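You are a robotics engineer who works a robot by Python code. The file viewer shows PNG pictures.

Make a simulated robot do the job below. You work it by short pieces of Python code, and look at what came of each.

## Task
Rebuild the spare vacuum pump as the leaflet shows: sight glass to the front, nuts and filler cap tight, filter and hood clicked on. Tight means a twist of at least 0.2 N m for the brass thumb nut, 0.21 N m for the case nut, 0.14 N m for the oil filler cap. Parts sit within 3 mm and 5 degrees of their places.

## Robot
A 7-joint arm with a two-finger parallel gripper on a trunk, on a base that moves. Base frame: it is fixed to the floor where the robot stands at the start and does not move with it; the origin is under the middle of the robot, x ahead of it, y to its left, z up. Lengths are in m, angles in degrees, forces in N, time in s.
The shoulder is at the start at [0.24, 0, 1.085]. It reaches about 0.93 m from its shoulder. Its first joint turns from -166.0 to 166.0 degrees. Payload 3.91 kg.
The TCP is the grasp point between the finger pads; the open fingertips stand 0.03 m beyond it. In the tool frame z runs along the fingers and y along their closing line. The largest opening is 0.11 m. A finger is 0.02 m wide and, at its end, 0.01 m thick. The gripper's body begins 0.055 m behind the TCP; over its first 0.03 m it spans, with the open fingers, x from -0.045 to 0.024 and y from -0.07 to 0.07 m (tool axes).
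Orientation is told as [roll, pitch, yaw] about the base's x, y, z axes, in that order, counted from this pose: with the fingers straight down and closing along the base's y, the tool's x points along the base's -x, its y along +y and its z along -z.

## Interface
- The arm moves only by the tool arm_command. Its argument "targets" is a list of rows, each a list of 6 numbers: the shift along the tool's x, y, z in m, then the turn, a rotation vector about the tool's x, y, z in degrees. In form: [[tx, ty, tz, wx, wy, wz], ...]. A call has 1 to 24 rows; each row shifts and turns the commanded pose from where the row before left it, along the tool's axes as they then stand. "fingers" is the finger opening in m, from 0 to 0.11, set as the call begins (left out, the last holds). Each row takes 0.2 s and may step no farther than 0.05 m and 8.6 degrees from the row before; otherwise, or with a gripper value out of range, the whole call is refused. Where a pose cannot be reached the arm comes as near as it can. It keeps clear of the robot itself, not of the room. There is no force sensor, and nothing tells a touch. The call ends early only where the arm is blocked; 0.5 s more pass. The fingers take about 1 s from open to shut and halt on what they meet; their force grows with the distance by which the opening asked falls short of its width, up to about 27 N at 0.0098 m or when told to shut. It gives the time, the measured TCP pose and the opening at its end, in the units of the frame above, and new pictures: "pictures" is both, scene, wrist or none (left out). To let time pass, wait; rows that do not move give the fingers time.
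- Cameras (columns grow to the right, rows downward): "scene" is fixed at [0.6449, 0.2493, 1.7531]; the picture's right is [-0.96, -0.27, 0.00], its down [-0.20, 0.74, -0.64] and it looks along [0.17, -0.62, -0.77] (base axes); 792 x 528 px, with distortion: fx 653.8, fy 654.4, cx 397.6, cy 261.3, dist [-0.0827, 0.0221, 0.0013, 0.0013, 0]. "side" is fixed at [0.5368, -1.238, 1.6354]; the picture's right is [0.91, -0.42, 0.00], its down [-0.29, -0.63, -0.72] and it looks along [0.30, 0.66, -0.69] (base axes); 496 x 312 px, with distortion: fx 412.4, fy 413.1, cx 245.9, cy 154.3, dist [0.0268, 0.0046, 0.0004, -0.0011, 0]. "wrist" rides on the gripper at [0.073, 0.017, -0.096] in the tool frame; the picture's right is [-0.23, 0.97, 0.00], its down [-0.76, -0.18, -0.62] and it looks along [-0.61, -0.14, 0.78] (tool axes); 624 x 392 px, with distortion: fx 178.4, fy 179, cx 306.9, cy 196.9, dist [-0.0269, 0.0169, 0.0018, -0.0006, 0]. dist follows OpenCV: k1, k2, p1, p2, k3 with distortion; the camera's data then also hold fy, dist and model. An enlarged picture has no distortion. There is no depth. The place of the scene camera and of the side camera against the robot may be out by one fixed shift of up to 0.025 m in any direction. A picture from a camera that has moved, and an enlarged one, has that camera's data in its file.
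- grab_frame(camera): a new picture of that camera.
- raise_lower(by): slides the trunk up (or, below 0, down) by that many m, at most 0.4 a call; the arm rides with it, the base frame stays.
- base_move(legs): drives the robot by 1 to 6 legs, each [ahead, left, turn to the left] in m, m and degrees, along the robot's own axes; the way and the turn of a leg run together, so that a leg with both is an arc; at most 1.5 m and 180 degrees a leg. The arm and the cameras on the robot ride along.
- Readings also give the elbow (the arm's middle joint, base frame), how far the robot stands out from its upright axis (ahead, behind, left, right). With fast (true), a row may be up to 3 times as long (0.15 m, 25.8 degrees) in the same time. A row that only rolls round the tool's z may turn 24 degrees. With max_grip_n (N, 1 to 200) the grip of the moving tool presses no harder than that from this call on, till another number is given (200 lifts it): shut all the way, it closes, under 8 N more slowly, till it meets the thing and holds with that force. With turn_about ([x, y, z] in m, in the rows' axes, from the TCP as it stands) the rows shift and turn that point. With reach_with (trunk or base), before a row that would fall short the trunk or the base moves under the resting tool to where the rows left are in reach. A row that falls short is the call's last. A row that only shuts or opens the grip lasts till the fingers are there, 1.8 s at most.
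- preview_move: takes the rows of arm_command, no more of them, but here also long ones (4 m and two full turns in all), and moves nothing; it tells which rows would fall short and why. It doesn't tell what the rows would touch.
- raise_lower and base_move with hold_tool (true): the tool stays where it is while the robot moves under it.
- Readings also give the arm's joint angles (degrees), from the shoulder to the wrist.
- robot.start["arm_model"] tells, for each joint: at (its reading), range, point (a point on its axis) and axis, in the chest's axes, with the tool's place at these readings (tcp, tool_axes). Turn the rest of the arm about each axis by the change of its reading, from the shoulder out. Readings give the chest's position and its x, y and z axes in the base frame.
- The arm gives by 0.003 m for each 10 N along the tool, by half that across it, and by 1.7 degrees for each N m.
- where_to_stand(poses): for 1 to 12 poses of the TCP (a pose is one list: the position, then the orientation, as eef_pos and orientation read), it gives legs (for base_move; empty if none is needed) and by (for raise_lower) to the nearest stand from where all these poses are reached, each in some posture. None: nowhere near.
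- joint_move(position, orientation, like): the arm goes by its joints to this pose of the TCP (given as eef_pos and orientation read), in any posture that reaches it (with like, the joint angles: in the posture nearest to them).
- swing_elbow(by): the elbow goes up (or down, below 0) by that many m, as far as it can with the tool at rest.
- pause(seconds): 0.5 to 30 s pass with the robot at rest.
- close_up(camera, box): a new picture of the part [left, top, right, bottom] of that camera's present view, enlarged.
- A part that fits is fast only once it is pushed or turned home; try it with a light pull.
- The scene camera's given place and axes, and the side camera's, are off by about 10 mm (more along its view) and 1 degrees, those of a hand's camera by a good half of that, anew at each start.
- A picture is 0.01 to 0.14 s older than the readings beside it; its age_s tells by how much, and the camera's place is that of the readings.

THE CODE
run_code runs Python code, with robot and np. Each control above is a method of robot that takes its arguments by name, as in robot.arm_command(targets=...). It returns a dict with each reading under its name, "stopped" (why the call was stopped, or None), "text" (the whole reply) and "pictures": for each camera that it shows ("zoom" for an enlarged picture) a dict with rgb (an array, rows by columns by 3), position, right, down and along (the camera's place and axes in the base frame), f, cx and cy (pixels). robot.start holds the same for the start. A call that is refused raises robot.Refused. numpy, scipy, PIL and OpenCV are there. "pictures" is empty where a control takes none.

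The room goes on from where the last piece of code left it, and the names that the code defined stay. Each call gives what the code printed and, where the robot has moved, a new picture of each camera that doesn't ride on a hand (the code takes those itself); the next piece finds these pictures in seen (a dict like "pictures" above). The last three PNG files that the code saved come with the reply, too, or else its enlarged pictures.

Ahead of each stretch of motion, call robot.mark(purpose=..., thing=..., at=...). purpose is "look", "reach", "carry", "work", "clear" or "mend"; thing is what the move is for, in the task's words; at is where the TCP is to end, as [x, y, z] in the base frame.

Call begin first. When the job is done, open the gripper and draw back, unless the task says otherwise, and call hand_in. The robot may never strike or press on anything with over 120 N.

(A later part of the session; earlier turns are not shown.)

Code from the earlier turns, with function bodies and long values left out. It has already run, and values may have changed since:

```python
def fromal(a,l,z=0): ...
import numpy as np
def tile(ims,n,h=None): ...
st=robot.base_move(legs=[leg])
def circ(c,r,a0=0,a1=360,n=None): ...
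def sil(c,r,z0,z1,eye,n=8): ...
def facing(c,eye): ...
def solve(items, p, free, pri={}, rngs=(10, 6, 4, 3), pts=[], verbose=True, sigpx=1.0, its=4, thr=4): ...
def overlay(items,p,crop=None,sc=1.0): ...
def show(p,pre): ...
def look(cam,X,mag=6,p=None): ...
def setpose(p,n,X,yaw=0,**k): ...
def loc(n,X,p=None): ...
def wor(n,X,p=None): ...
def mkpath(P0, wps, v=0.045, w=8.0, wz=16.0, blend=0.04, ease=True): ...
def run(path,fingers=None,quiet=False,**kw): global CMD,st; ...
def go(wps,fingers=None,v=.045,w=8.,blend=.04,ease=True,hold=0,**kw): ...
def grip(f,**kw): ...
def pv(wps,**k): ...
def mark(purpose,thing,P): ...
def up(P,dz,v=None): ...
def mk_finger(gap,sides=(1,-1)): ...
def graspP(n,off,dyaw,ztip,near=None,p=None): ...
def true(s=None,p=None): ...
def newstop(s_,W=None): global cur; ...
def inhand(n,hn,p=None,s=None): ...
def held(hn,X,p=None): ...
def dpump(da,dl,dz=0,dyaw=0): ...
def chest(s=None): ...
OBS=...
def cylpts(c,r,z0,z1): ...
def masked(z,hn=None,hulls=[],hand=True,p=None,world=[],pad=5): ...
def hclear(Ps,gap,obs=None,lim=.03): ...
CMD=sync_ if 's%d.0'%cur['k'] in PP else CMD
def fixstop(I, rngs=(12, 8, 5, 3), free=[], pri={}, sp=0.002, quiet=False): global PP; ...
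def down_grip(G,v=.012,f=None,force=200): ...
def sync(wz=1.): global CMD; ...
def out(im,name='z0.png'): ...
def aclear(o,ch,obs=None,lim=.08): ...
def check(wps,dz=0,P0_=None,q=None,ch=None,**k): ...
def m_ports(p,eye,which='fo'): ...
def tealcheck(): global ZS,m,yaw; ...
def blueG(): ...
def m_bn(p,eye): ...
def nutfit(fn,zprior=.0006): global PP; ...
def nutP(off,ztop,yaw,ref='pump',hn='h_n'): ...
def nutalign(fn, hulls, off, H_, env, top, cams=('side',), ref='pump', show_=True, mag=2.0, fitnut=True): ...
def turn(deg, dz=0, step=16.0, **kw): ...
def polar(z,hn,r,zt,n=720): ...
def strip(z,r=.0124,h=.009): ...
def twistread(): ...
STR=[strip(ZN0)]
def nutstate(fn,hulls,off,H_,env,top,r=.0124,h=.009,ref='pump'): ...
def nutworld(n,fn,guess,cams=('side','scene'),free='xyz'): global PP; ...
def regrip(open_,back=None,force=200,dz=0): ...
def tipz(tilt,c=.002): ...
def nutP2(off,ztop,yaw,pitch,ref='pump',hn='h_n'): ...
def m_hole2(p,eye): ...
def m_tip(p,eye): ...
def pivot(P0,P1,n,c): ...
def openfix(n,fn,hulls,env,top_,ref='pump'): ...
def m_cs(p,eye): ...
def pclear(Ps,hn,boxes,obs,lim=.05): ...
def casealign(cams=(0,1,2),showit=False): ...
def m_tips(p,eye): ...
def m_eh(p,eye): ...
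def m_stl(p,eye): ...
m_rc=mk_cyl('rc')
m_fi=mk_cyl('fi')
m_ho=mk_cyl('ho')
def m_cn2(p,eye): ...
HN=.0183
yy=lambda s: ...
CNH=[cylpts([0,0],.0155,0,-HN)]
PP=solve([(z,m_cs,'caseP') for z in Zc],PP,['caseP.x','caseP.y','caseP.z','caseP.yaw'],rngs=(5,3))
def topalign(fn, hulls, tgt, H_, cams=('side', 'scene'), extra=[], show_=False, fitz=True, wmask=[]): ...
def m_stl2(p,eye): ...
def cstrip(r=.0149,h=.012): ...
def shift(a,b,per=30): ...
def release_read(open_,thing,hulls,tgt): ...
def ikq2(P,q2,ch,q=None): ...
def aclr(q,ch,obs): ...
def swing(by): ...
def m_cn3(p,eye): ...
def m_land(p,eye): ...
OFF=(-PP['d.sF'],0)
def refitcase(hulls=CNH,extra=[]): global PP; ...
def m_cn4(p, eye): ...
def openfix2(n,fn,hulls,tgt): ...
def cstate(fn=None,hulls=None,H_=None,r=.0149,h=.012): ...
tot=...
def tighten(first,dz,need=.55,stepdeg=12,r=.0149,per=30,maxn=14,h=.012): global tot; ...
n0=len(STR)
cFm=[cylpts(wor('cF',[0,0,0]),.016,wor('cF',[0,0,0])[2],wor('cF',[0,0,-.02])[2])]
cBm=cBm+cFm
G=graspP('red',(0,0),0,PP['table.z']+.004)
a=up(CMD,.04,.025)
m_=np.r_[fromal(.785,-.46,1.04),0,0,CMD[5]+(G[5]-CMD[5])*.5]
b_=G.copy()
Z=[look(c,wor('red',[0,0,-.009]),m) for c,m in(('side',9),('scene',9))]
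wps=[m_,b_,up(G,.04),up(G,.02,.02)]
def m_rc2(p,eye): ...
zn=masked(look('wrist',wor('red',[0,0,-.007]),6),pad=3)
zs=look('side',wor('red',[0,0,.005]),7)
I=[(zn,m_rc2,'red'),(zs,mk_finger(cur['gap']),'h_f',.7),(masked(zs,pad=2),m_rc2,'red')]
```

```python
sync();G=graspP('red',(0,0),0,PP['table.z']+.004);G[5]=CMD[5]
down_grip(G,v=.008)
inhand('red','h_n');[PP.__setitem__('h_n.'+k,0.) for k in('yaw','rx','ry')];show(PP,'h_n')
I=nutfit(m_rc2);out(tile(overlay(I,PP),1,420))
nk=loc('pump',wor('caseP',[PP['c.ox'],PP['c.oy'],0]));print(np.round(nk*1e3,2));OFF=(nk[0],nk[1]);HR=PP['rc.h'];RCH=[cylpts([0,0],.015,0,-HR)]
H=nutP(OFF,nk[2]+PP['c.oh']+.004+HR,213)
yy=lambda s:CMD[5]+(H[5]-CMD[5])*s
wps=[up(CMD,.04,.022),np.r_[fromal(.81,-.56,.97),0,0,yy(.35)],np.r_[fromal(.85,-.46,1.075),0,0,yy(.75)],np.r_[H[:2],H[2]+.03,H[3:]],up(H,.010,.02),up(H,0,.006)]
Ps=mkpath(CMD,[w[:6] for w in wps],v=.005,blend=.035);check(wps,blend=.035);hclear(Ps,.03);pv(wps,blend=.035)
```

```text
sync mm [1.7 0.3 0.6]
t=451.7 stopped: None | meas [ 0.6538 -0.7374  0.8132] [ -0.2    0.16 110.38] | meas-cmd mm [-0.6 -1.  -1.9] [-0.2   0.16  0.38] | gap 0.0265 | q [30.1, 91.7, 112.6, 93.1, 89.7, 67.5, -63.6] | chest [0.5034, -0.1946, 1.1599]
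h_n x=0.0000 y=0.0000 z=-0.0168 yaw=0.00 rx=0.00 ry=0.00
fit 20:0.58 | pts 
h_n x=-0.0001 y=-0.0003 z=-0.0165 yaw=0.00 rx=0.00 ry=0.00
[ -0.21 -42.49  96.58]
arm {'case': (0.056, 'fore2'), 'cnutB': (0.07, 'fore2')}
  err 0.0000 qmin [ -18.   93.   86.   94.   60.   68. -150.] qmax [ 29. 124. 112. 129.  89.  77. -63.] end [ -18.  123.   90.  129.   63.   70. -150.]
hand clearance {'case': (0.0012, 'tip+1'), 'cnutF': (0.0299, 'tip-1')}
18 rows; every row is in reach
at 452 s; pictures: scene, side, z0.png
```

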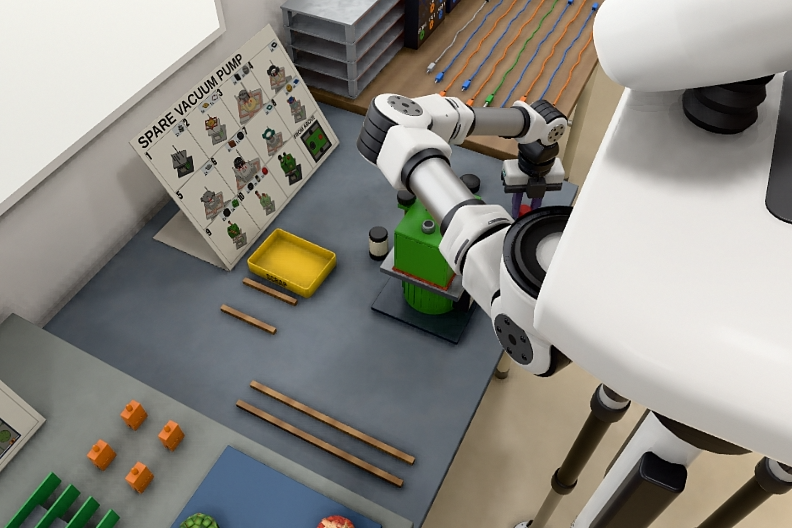

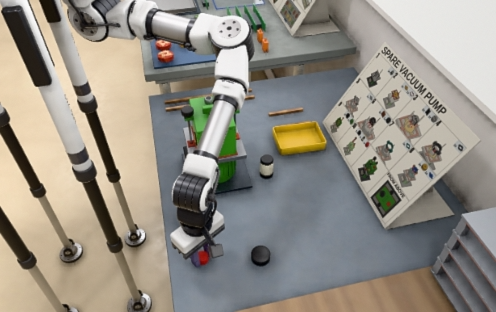

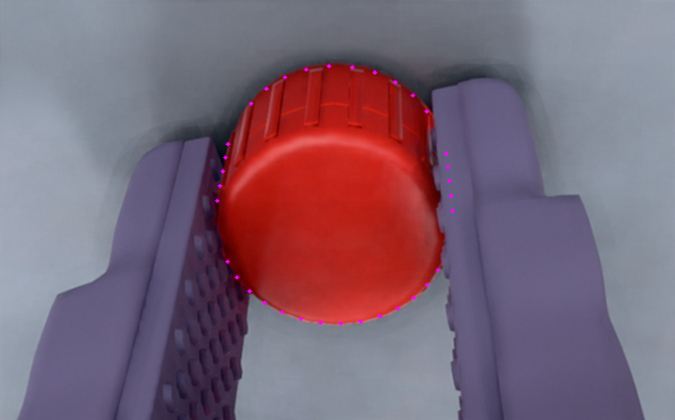

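```python
PP['rc.r']=.0141;PP['h_n.y']=-.0001
H=nutP(OFF,nk[2]+PP['c.oh']+.004+HR,213)
wps=[up(CMD,.04,.022),np.r_[fromal(.81,-.56,.97),0,0,yy(.35)],np.r_[fromal(.85,-.46,1.075),0,0,yy(.75)],np.r_[H[:2],H[2]+.03,H[3:]],up(H,.010,.02),up(H,0,.006)]
mark('carry','oil filler cap',up(H,-.012));go(wps,blend=.035);assert not st['stopped']
b=topalign(m_rc2,RCH,OFF,HR,wmask=cBm)
Z=[look(c,held('h_n',[0,0,-.018]),11) for c in('side','scene')]+[look('wrist',held('h_n',[0,0,-.018]),4)]
out(tile(overlay([(z,m_rc2,'h_n') for z in Z]+[(z,m_cs,'caseP') for z in Z],PP),3,420))
```

```text
t=455.8 stopped: None | meas [ 0.7743 -0.5313  1.0402] [ -0.04   0.24 213.17] | meas-cmd mm [-2.4 -1.  -2.1] [-0.04  0.24  0.17] | gap 0.0265 | q [-16.0, 108.5, 83.8, 129.0, 71.7, 83.3, -156.6] | chest [0.5042, -0.1944, 1.1608]
fit 119:0.24 17:0.71 9:0.33 6:0.70 41:0.44 36:0.84 | pts 
h_n x=-0.0007 y=-0.0001 z=-0.0165 yaw=0.00 rx=0.00 ry=0.00
bottom vs target mm [ -1.4   -0.39 110.34] true-cmd [-1.98 -0.55 -0.67 -0.08  0.22  0.14]
at 456 s; pictures: scene, side, z0.png
```

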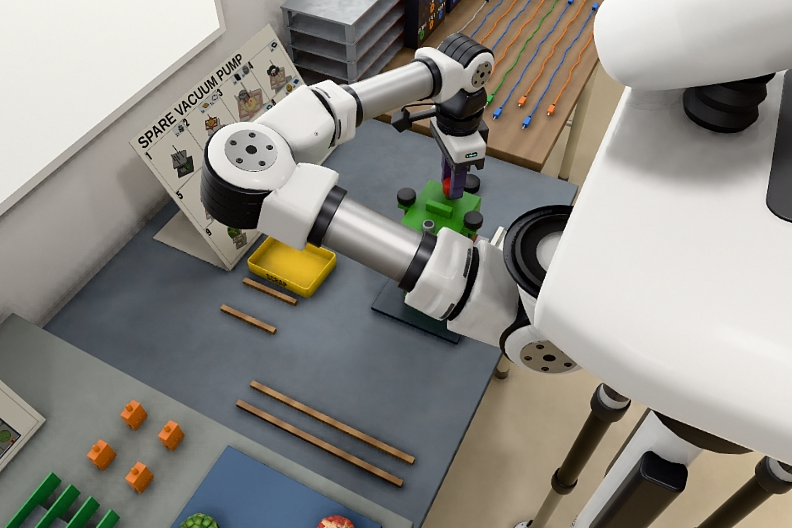

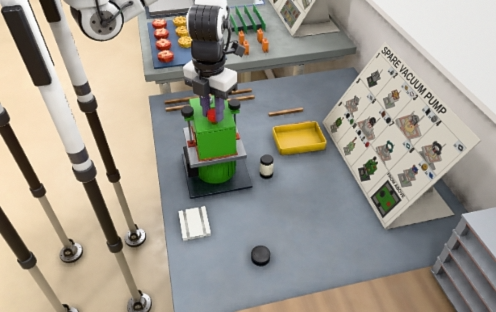

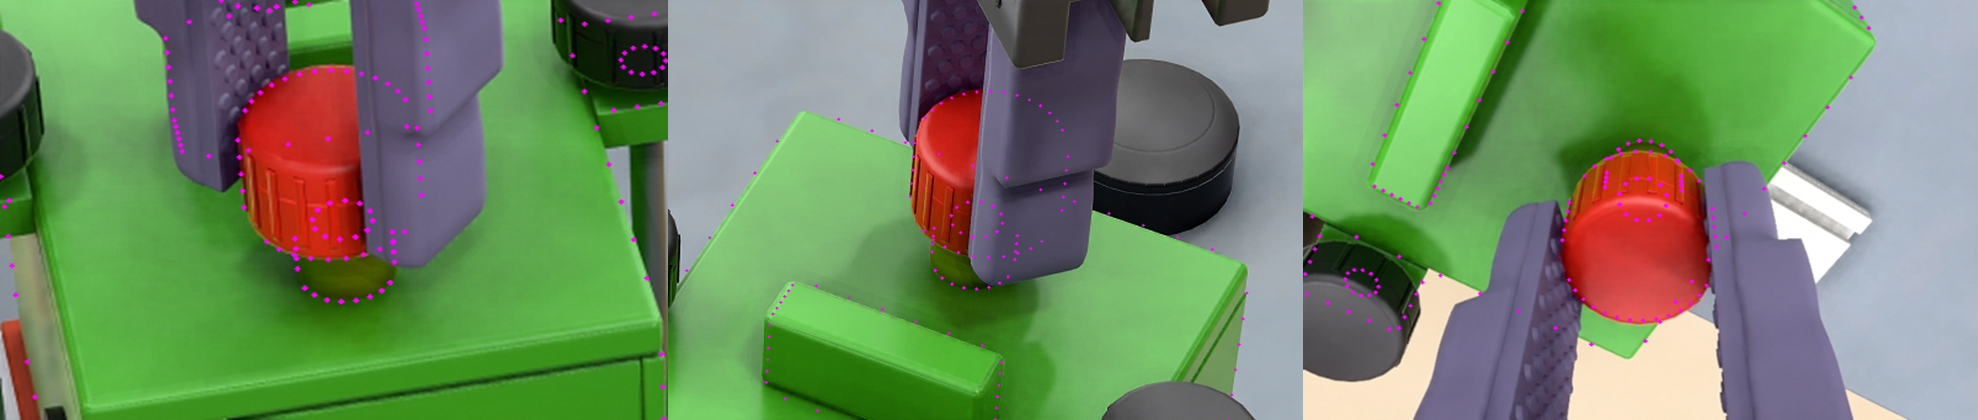

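```python
def m_rc3(p,eye):
    r=p['rc.r'];fa=facing((0,0),eye)
    return [circ([0,0,-.0004],r-.0006,fa+105,fa+255,14)]+sil((0,0),r,-p['rc.h']+.001,-.002,eye,5)
zn=masked(look('wrist',held('h_n',[0,0,-.008]),7),pad=3)
for fn in(m_rc2,m_rc3):
    p=solve([(zn,fn,'h_n')],PP,['h_n.x','h_n.y'],rngs=(12,8,5,3));show(p,'h_n')
zs=look('side',held('h_n',[0,0,-.016]),16)
out(tile(overlay([(zn,m_rc2,'h_n'),(zs,m_rc2,'h_n'),(zs,m_ports,'caseP')],p),2,600))
```

```text
fit 17:0.90 | pts 
h_n x=-0.0007 y=-0.0001 z=-0.0165 yaw=0.00 rx=0.00 ry=0.00
fit 11:0.24 | pts 
h_n x=0.0003 y=-0.0003 z=-0.0165 yaw=0.00 rx=0.00 ry=0.00
at 456 s; pictures: z0.png
```

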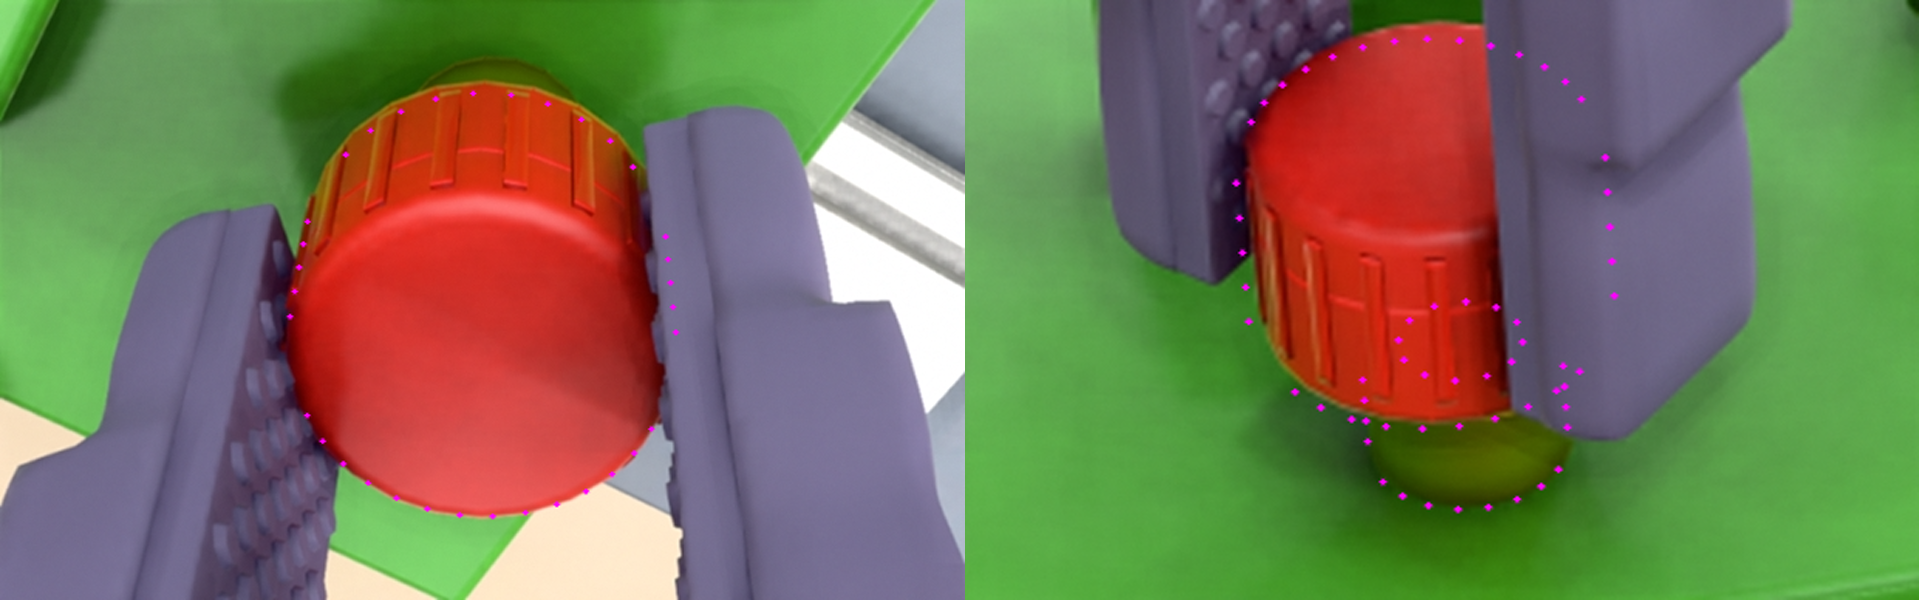

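```python
PP['rc.h']=HR=.018;PP['h_n.z']=-.0159;PP['h_n.x']=-.0002;RCH=[cylpts([0,0],.015,0,-HR)]
b=topalign(m_rc2,RCH,OFF,HR,wmask=cBm)
ztip=nk[2]+PP['c.oh']
sync();H=CMD+dpump(-b[0]*.85,-b[1]*.85,0)
go([up(H,-.0015,.0015),up(H,-(b[2]-(ztip-.003)),.0025)],blend=0,ease=False,quiet=True)
b=topalign(m_rc2,RCH,OFF,HR,wmask=cBm);print('neck top',ztip)
Z=[look(c,held('h_n',[0,0,-.018]),12) for c in('side','scene')]
out(tile(overlay([(z,m_rc2,'h_n') for z in Z],PP),2,480))
```

```text
fit 119:0.21 20:0.30 9:0.37 6:1.72 41:0.48 36:0.97 | pts 
h_n x=-0.0004 y=-0.0002 z=-0.0156 yaw=0.00 rx=0.00 ry=0.00
bottom vs target mm [ -1.58  -0.59 110.54] true-cmd [-1.95 -0.6  -0.53 -0.07  0.21  0.13]
sync mm [-2.  -0.6 -0.5]
fit 118:0.31 20:0.85 9:0.21 6:1.15 41:0.26 36:0.28 | pts 
h_n x=-0.0006 y=-0.0003 z=-0.0155 yaw=0.00 rx=0.00 ry=0.00
bottom vs target mm [  0.19   0.33 104.79] true-cmd [ 0.43  0.14  0.62 -0.12  0.19  0.17]
neck top 0.10704093668491887
at 457 s; pictures: scene, side, z0.png
```

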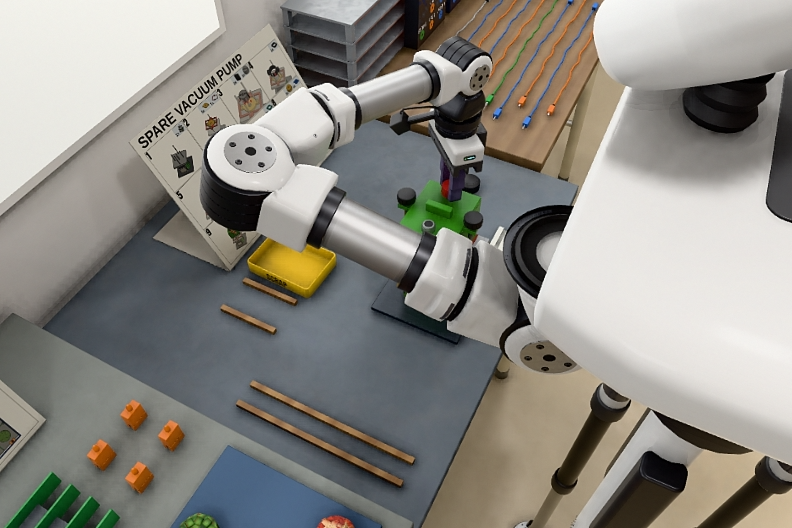

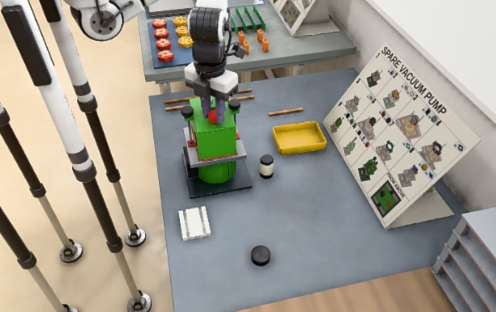

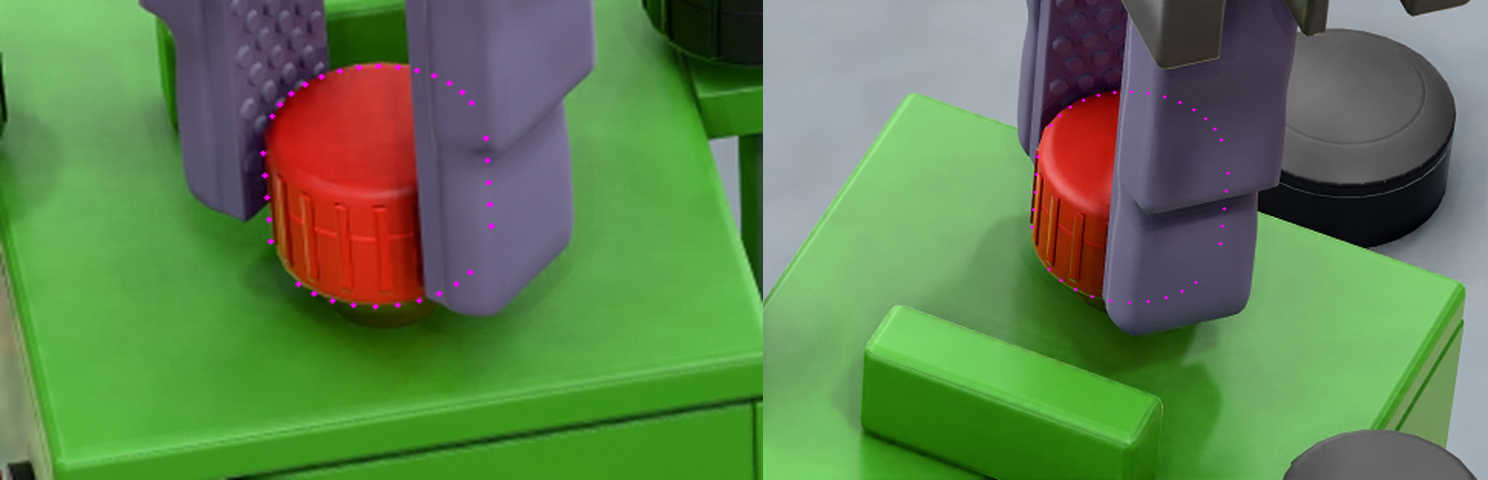

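```python
for i in range(3):
    H=CMD+dpump(-b[0]*.3,-b[1]*.3,0)
    go([up(H,-.0025,.0025)],blend=0,ease=False,quiet=True)
    b=topalign(m_rc2,RCH,OFF,HR,wmask=cBm)
    if (true()-CMD)[2]>.0011: break
Z=[look(c,held('h_n',[0,0,-.018]),12) for c in('side','scene')]
out(tile(overlay([(z,m_rc2,'h_n') for z in Z],PP),2,480))
```

```text
fit 119:0.27 20:0.77 9:0.31 7:0.32 42:0.29 36:0.34 | pts 
h_n x=-0.0008 y=-0.0003 z=-0.0156 yaw=0.00 rx=0.00 ry=0.00
bottom vs target mm [  0.07   0.36 102.37] true-cmd [ 0.3   0.06  0.79 -0.27  0.19  0.13]
fit 121:0.28 20:0.66 8:0.04 6:0.42 42:0.16 37:0.32 | pts 
h_n x=-0.0008 y=-0.0003 z=-0.0156 yaw=0.00 rx=0.00 ry=0.00
bottom vs target mm [  0.12   0.38 102.43] true-cmd [ 0.3   0.23  3.32 -0.06  0.22  0.21]
at 458 s; pictures: scene, side, z0.png
```

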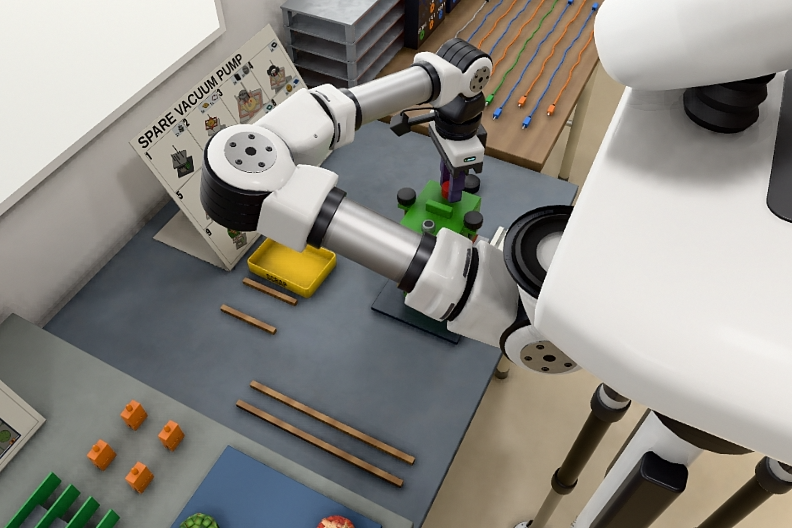

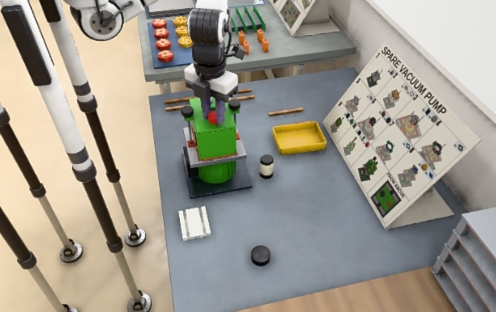

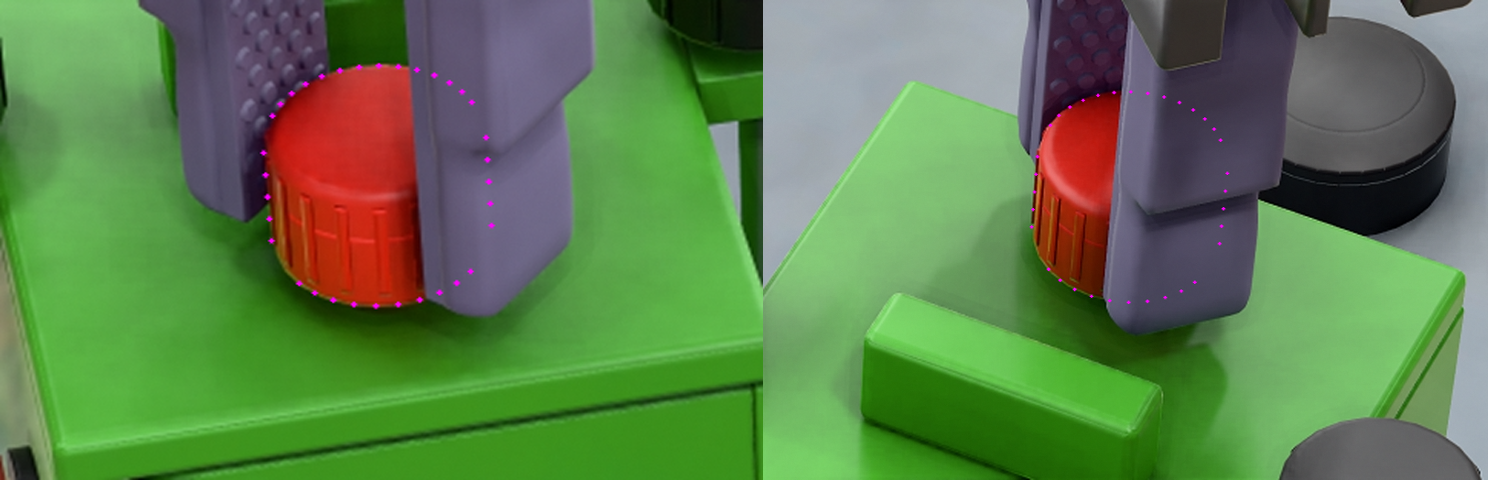

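```python
mark('work','oil filler cap',CMD);STR.clear();tot=0
RS=dict(r=.0139,h=.013)
cstrip(**RS);turn(180,step=20,quiet=True);tot+=180
b=cstate(m_rc2,RCH,HR,**RS);print('slip',shift(STR[-2],STR[-1],22));b=topalign(m_rc2,RCH,OFF,HR,wmask=cBm)
out(np.vstack(STR))
```

```text
fit 83:0.26 21:1.44 | pts 
h_n x=-0.0009 y=-0.0003 z=-0.0155 yaw=0.00 rx=0.00 ry=0.00
bottom vs target mm [  0.16   0.14 101.29] true-cmd [ 1.19  1.59  2.14 -0.29 -0.35  0.51]
  tot 180 twist [0.48 0.5 ] q7 19.4 gap 0.0265 None
slip 0.125
fit 81:0.19 21:1.40 9:0.23 6:0.57 41:0.58 41:0.37 | pts 
h_n x=-0.0009 y=-0.0003 z=-0.0155 yaw=0.00 rx=0.00 ry=0.00
bottom vs target mm [  0.16   0.18 101.26] true-cmd [ 1.24  1.62  2.05 -0.29 -0.34  0.52]
at 460 s; pictures: scene, side, z0.png
```

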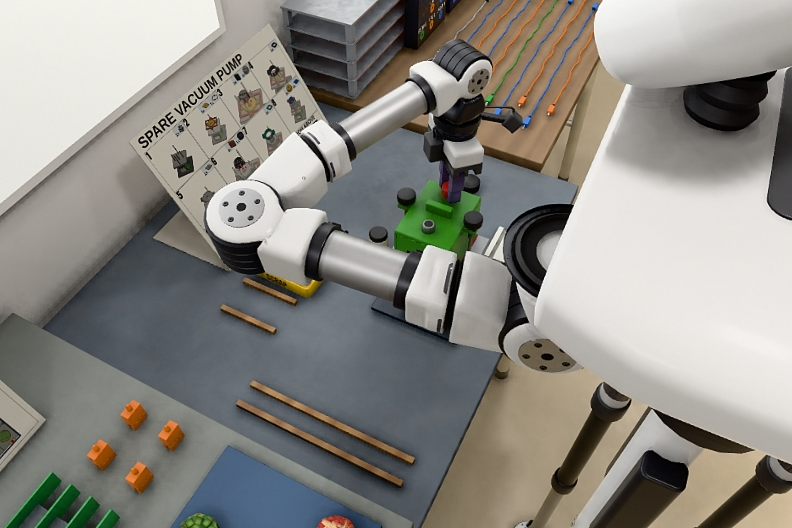

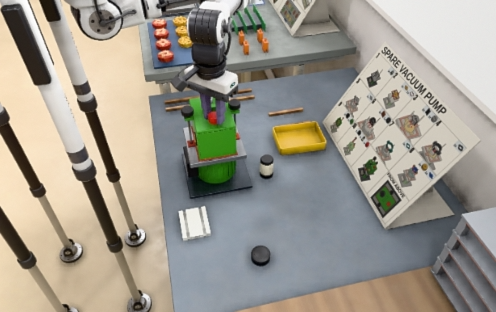

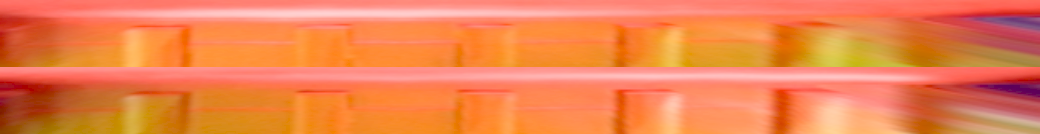

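```python
axis=wor('pump',[OFF[0],OFF[1],.1]);print('cmd-axis',np.round((CMD[:2]-axis[:2])*1e3,2))
P=CMD.copy();P[:2]=axis[:2];P[5]-=5;path=[P.copy()]
for i in range(7): P[5]-=137/7;path.append(P.copy())
run(path,quiet=True);tot+=142
b=cstate(m_rc2,RCH,HR,**RS);print('slip',shift(STR[-2],STR[-1],20));b=topalign(m_rc2,RCH,OFF,HR,wmask=cBm)
out(np.vstack(STR))
```

```text
cmd-axis [-0.72 -0.71]
fit 69:0.58 20:0.63 | pts 
h_n x=-0.0009 y=-0.0003 z=-0.0154 yaw=0.00 rx=0.00 ry=0.00
bottom vs target mm [  0.3    0.42 102.07] true-cmd [ 0.34 -0.49  2.74  0.06 -0.13  0.47]
  tot 322 twist [0.42 0.5 ] q7 161.7 gap 0.0265 None
slip 0.625
fit 73:0.60 20:0.84 22:0.43 12:0.28 48:1.53 45:0.85 | pts 
h_n x=-0.0008 y=-0.0001 z=-0.0152 yaw=0.00 rx=0.00 ry=0.00
bottom vs target mm [  0.15   0.36 100.68] true-cmd [ 0.04 -0.34  1.23  0.07 -0.14  0.46]
at 462 s; pictures: scene, side, z0.png
```

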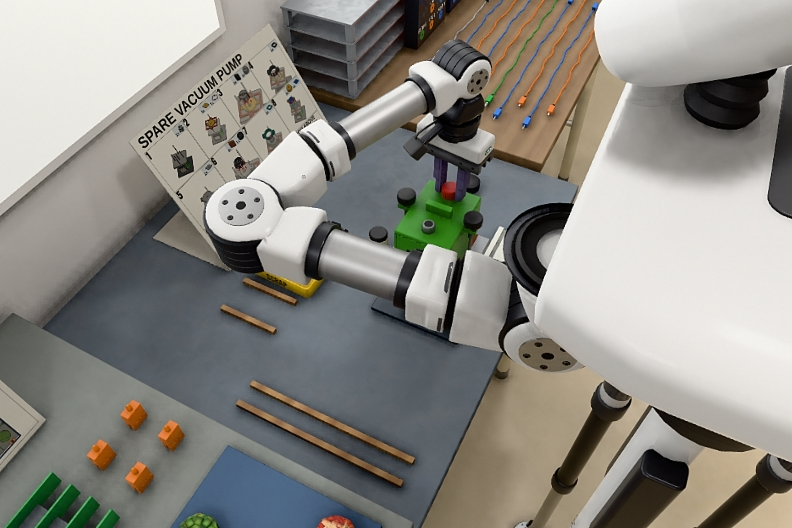

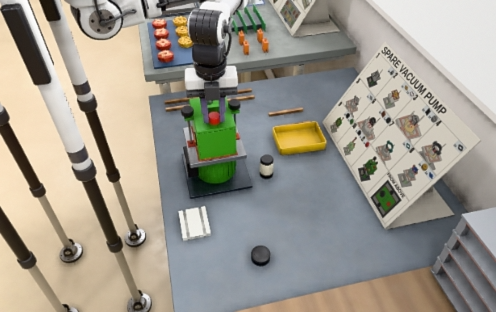

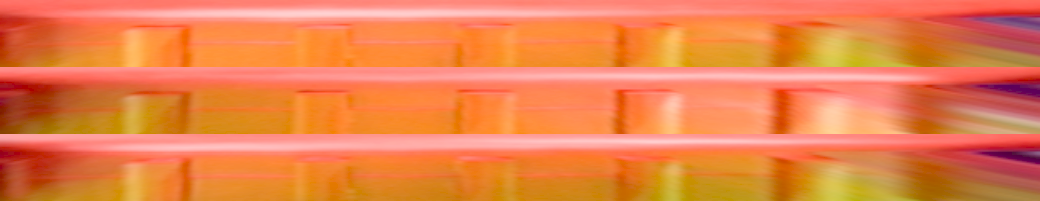

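```python
t0=twistread();j0=st['joint angles'][6];grip(.037,quiet=True);print('spring-back',np.round(np.array(t0)-twistread(),2),st['joint angles'][6]-j0)
turn(-326,step=23.5,quiet=True)
def capworld(n,fn,guess=None):
    global PP
    if guess is not None: setpose(PP,n,guess,0)
    X=wor(n,[0,0,-.008]);I=[(masked(look(c,X,7),pad=2),fn,n) for c in('side','scene')]
    PP=solve(I,PP,[n+'.z'],rngs=(8,5,3),verbose=False);print(n,'top in pump frame',np.round(1e3*loc('pump',wor(n,[0,0,0])),2));return I
I=capworld('redP',m_rc2,wor('pump',[OFF[0],OFF[1],.1007+HR]))
grip(0,max_grip_n=200,quiet=True);setpose(PP,'h_n',[0,0,wor('redP',[0,0,0])[2]-CMD[2]],0,rx=0,ry=0)
cstrip(**RS);turn(170,dz=-.0008,step=20,quiet=True);tot+=170
b=cstate(m_rc2,RCH,HR,**RS);print('slip',shift(STR[-2],STR[-1],20));b=topalign(m_rc2,RCH,OFF,HR,wmask=cBm)
out(np.vstack(STR[-2:]));out(tile(overlay(I,PP),2,400),'z1.png')
```

```text
spring-back [-0.13  0.  ] 0.20000000000001705
redP top in pump frame [ -0.21 -42.49 118.81]
fit 48:0.22 20:1.23 | pts 
h_n x=-0.0000 y=0.0000 z=-0.0138 yaw=0.00 rx=0.00 ry=0.00
bottom vs target mm [ -0.21   0.38 100.12] true-cmd [-0.16  0.46  0.06 -0.1  -0.02  0.2 ]
  tot 492 twist [0.19 0.2 ] q7 6.4 gap 0.0268 None
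slip -0.125
fit 47:0.27 20:1.09 13:0.23 7:0.28 43:0.56 41:0.35 | pts 
h_n x=-0.0001 y=-0.0000 z=-0.0137 yaw=0.00 rx=0.00 ry=0.00
bottom vs target mm [-0.05  0.29 99.72] true-cmd [ 0.01  0.37 -0.42 -0.08 -0.03  0.2 ]
at 470 s; pictures: scene, side, z0.png, z1.png
```

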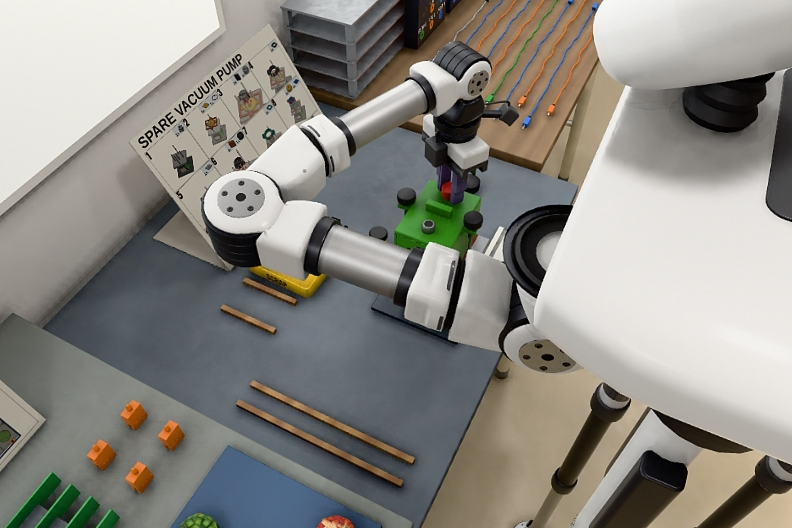

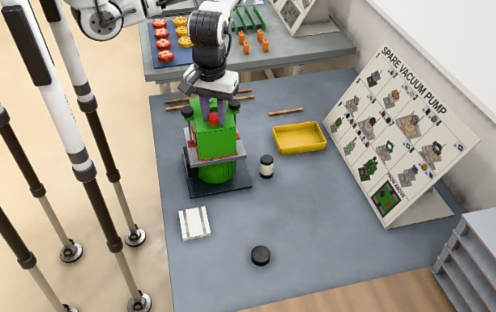

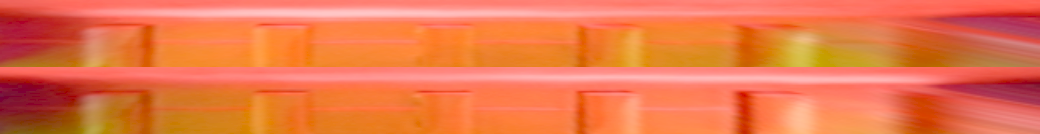

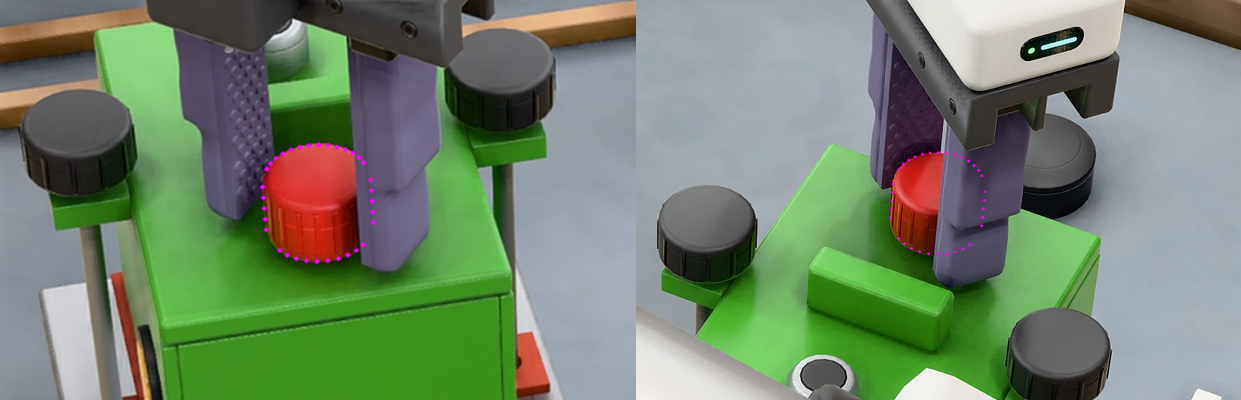

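```python
turn(150,dz=-.0007,step=22,quiet=True);tot+=150
b=cstate(m_rc2,RCH,HR,**RS);s=shift(STR[-2],STR[-1],20);print('slip',s);n0=len(STR)-2
if abs(s)<2.5 and np.mean(twistread())<.5:
    regrip(.037,back=326,dz=.001);PP['h_n.z']-=.001;cstrip(**RS)
    turn(230,dz=-.0011,step=22,quiet=True);tot+=230
    b=cstate(m_rc2,RCH,HR,**RS);s=shift(STR[-2],STR[-1],20);print('slip',s)
b=topalign(m_rc2,RCH,OFF,HR,wmask=cBm)
out(np.vstack(STR[n0:]))
```

```text
fit 61:0.66 20:0.49 | pts 
h_n x=-0.0001 y=0.0000 z=-0.0135 yaw=0.00 rx=0.00 ry=0.00
bottom vs target mm [ 0.28  0.38 99.44] true-cmd [ 0.13  0.18 -0.2   0.34  0.14  0.08]
  tot 642 twist [0.06 0.1 ] q7 155.9 gap 0.0268 None
slip -0.375
fit 130:0.23 20:0.29 | pts 
h_n x=-0.0003 y=0.0001 z=-0.0145 yaw=0.00 rx=0.00 ry=0.00
bottom vs target mm [-0.36  0.31 98.8 ] true-cmd [0.   0.23 0.25 0.06 0.03 0.29]
  tot 872 twist [0.15 0.4 ] q7 60.1 gap 0.0269 None
slip -0.25
fit 128:0.23 20:0.28 5:0.83 5:1.99 36:0.40 33:0.55 | pts 
h_n x=-0.0003 y=0.0001 z=-0.0145 yaw=0.00 rx=0.00 ry=0.00
bottom vs target mm [-0.37  0.34 98.73] true-cmd [0.05 0.24 0.14 0.07 0.04 0.29]
at 479 s; pictures: scene, side, z0.png
```

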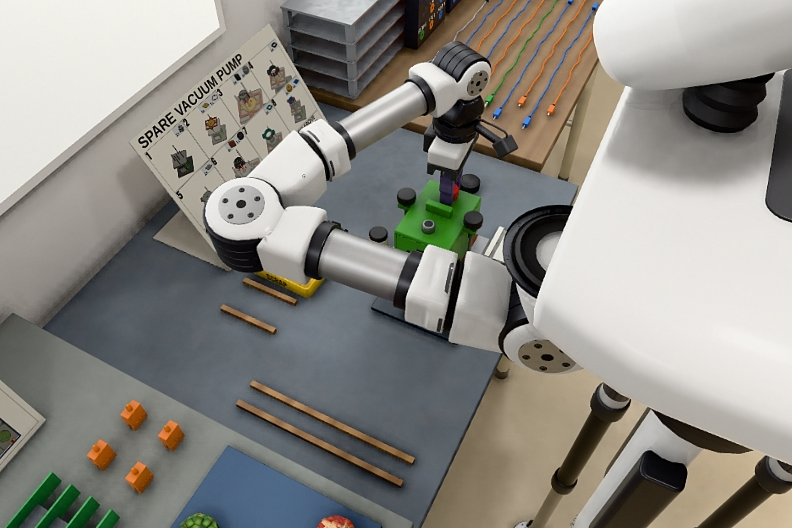

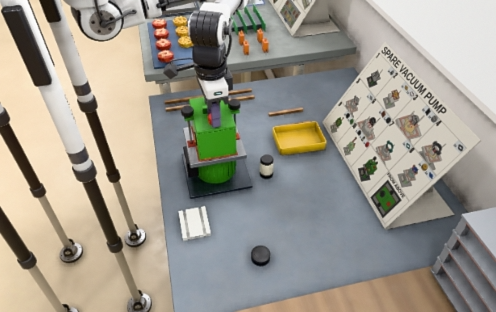

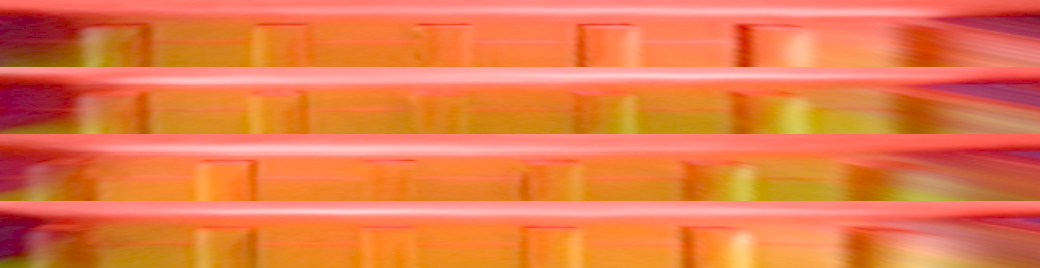

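```python
turn(102,dz=-.0003,step=22,quiet=True);tot+=102
cstrip(**RS);s=shift(STR[-2],STR[-1],20);print(tot,'slip',s,np.round(twistread(),2));n0=len(STR)-2
if abs(s)<2.5 and np.mean(twistread())<.5:
    regrip(.037,back=326,dz=.0005);PP['h_n.z']-=.0005;cstrip(**RS)
    turn(326,dz=-.0012,step=22,quiet=True);tot+=326
    b=cstate(m_rc2,RCH,HR,**RS);s=shift(STR[-2],STR[-1],20);print('slip',s)
b=topalign(m_rc2,RCH,OFF,HR,wmask=cBm)
out(np.vstack(STR[n0:]));out(tile([look(c,held('h_n',[0,0,-.014]),11)['rgb'] for c in('side','scene')],2,420),'z1.png')
```

```text
974 slip 0.25 [0.23 0.3 ]
fit 75:0.53 20:0.34 | pts 
h_n x=0.0001 y=0.0001 z=-0.0148 yaw=0.00 rx=0.00 ry=0.00
bottom vs target mm [ 0.47  1.03 98.64] true-cmd [0.43 0.92 1.35 0.12 0.26 0.47]
  tot 1300 twist [0.46 0.5 ] q7 161.4 gap 0.0268 None
slip 0.875
fit 73:1.25 20:0.34 22:0.20 13:0.15 47:1.71 46:0.87 | pts 
h_n x=0.0004 y=0.0001 z=-0.0151 yaw=0.00 rx=0.00 ry=0.00
bottom vs target mm [ 0.14  0.4  96.7 ] true-cmd [ 0.15  0.67 -0.25  0.13  0.27  0.49]
at 490 s; pictures: scene, side, z0.png, z1.png
```

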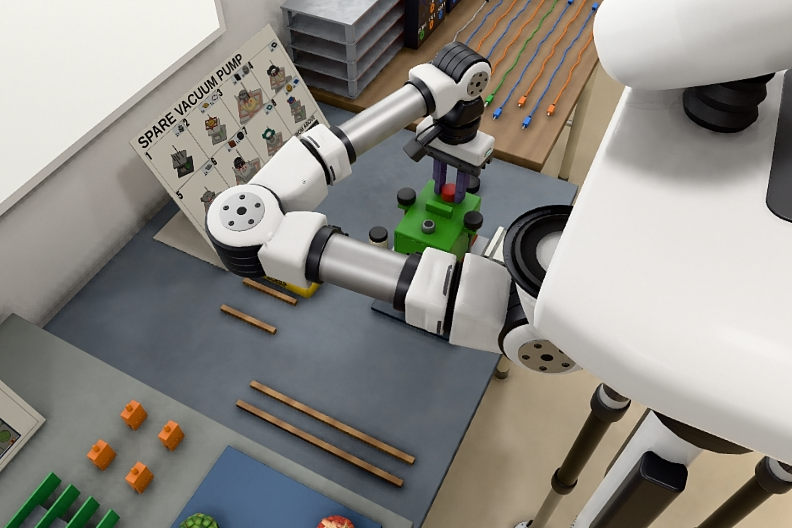

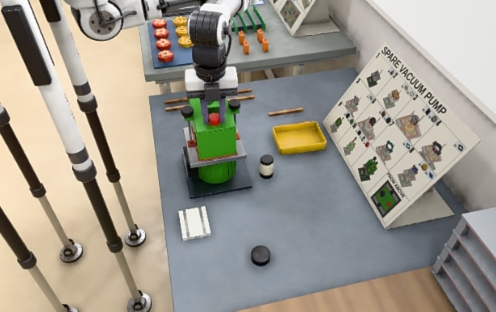

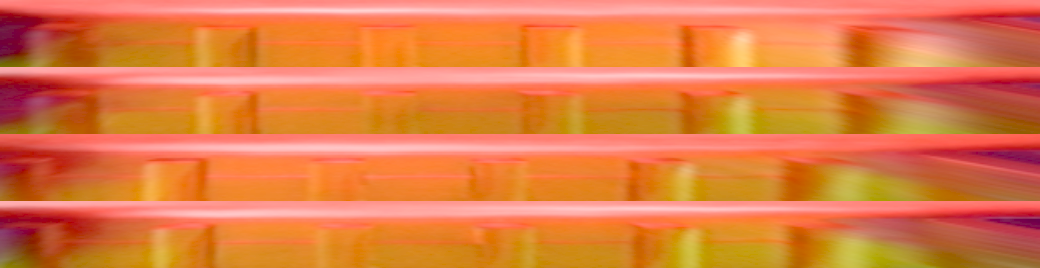

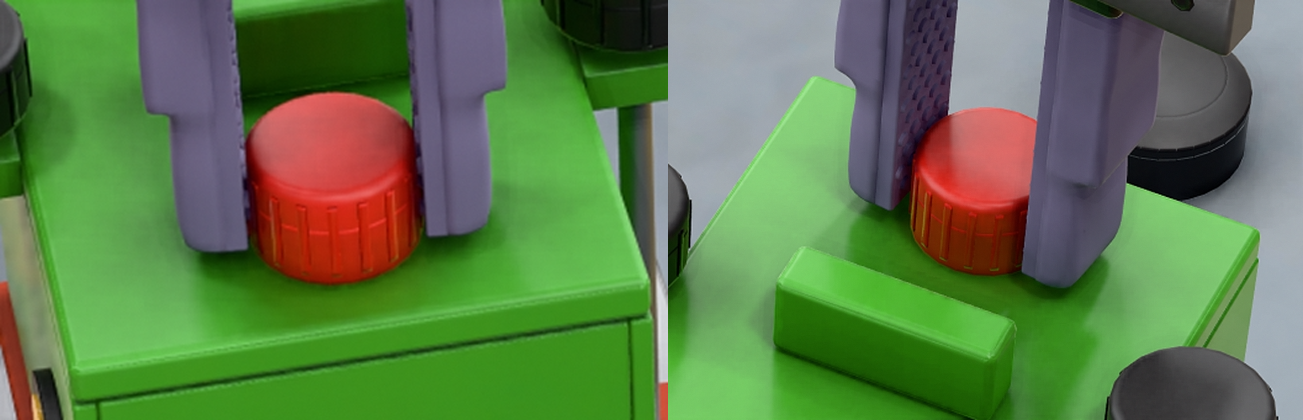

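```python
t0=twistread();j0=st['joint angles'][6];grip(.037,quiet=True);print('spring-back',np.round(np.array(t0)-twistread(),2),round(st['joint angles'][6]-j0,2))
turn(-235,step=23.5,quiet=True);grip(0,max_grip_n=200,quiet=True);n0=len(STR);cstrip(**RS);stuck=0
for deg in (27,67,47)+(9,)*9:
    turn(deg,step=20,quiet=True);tot+=deg
    tw=twistread();cstrip(**RS);s=shift(STR[-2],STR[-1],20);print(tot,'twist',np.round(tw,2),'slip',s,'q7',st['joint angles'][6],'gap',st['finger_gap'],st['stopped'])
    if abs(s)>3 or st['stopped']: break
out(np.vstack(STR[n0:]))
```

```text
spring-back [0.2 0.2] 0.1
1327 twist [0.24 0.2 ] slip 7.125 q7 -43.0 gap 0.0268 None
at 494 s; pictures: scene, side, z0.png
```

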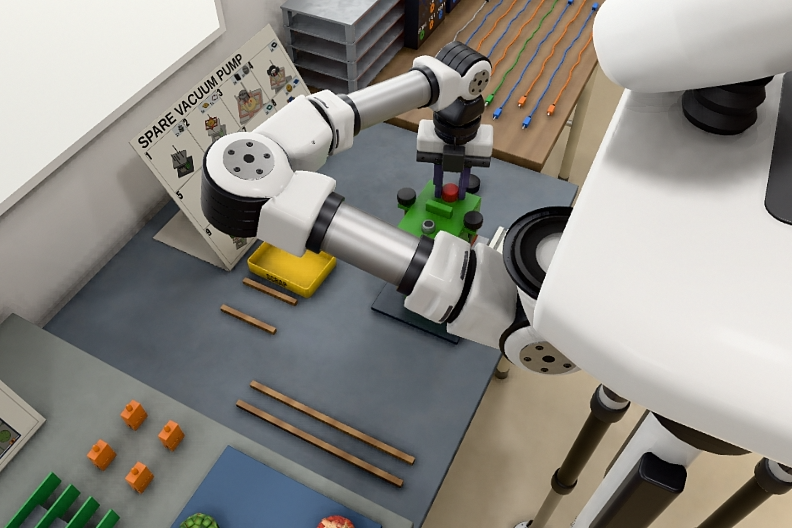

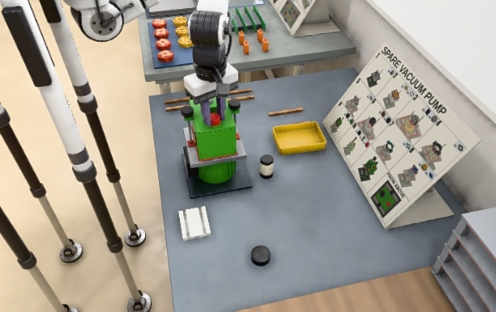

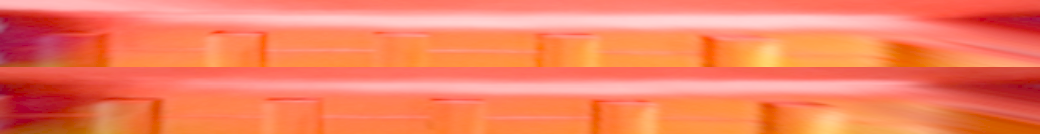

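```python
for i in range(5):
    turn(5,step=5,quiet=True);tot+=5
    tw=twistread();cstrip(**RS);s=shift(STR[-2],STR[-1],20);print(tot,'twist',np.round(tw,2),'slip',s,'q7',st['joint angles'][6],'gap',st['finger_gap'],st['stopped'])
    if np.mean(tw)>.5: break
out(np.vstack(STR[n0:]))
```

```text
1332 twist [0.82 1.  ] slip 4.25 q7 -38.8 gap 0.0267 None
at 495 s; pictures: scene, side, z0.png
```

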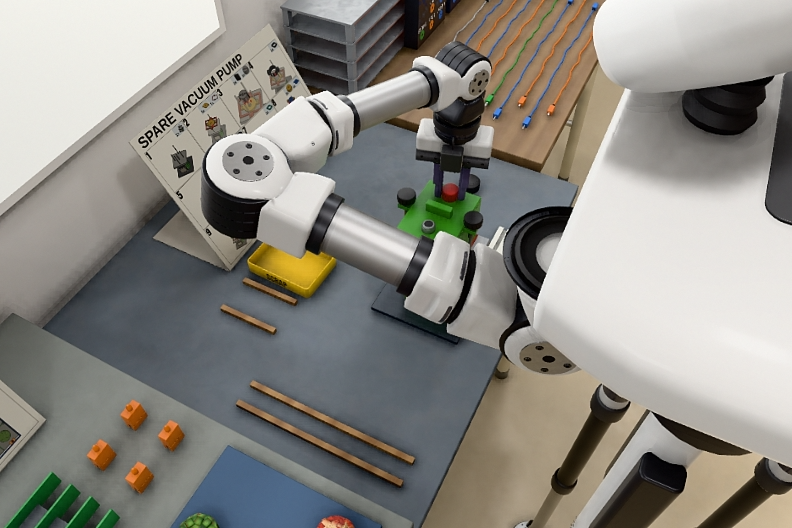

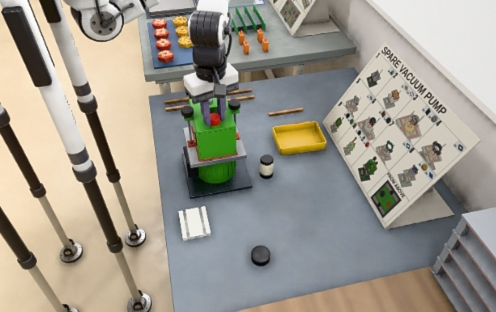

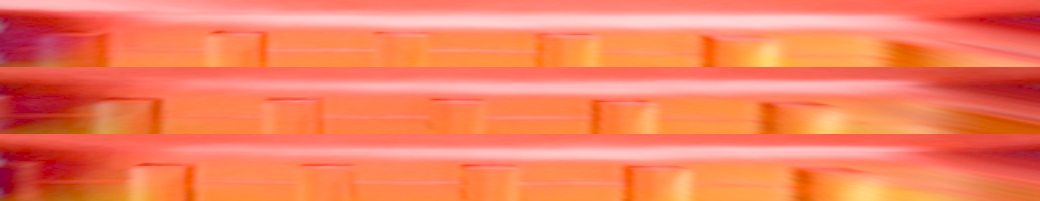

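```python
b=cstate(m_rc2,RCH,HR,**RS);release_read(.037,'oil filler cap',RCH,OFF)
I=capworld('redP',m_rc2,wor('pump',[OFF[0],OFF[1],.097+HR]))
Z=[look('side',wor('filter',[0,0,-.03]),8),look('scene',wor('filter',[0,0,-.03]),9),look('wrist',wor('filter',[0,0,-.03]),6),look('side',wor('hood',[0,0,-.01]),10),look('scene',wor('hood',[0,0,-.01]),10),look('scene',wor('caseP',[0,.04,.005]),14)]
out(tile(overlay([(z,m_fi,'filter') for z in Z[:3]]+[(z,m_ho,'hood') for z in Z[3:5]]+[(Z[5],m_ports,'caseP')],PP),3,420))
out(tile([look('scene',fromal(1.255,-.385,.83),9)['rgb'],look('side',fromal(1.255,-.385,.83),9)['rgb'],look('scene',fromal(1.255,-.47,.83),9)['rgb'],look('side',fromal(1.255,-.47,.83),9)['rgb']],2,560),'z1.png')
```

```text
fit 47:0.12 20:0.60 | pts 
h_n x=-0.0002 y=0.0000 z=-0.0155 yaw=0.00 rx=0.00 ry=0.00
bottom vs target mm [-0.14 -0.13 97.92] true-cmd [-0.13 -0.07  1.32 -0.03 -0.27  0.91]
  tot 1332 twist [0.82 1.  ] q7 -38.8 gap 0.0267 None
fit 59:0.20 | pts 
spring-back deg: pictures 0.60 readings [0.5 0.7] q7 0.5 -> N m 0.35
redP top in pump frame [ -0.21 -42.49 114.55]
at 496 s; pictures: scene, side, z0.png, z1.png
```

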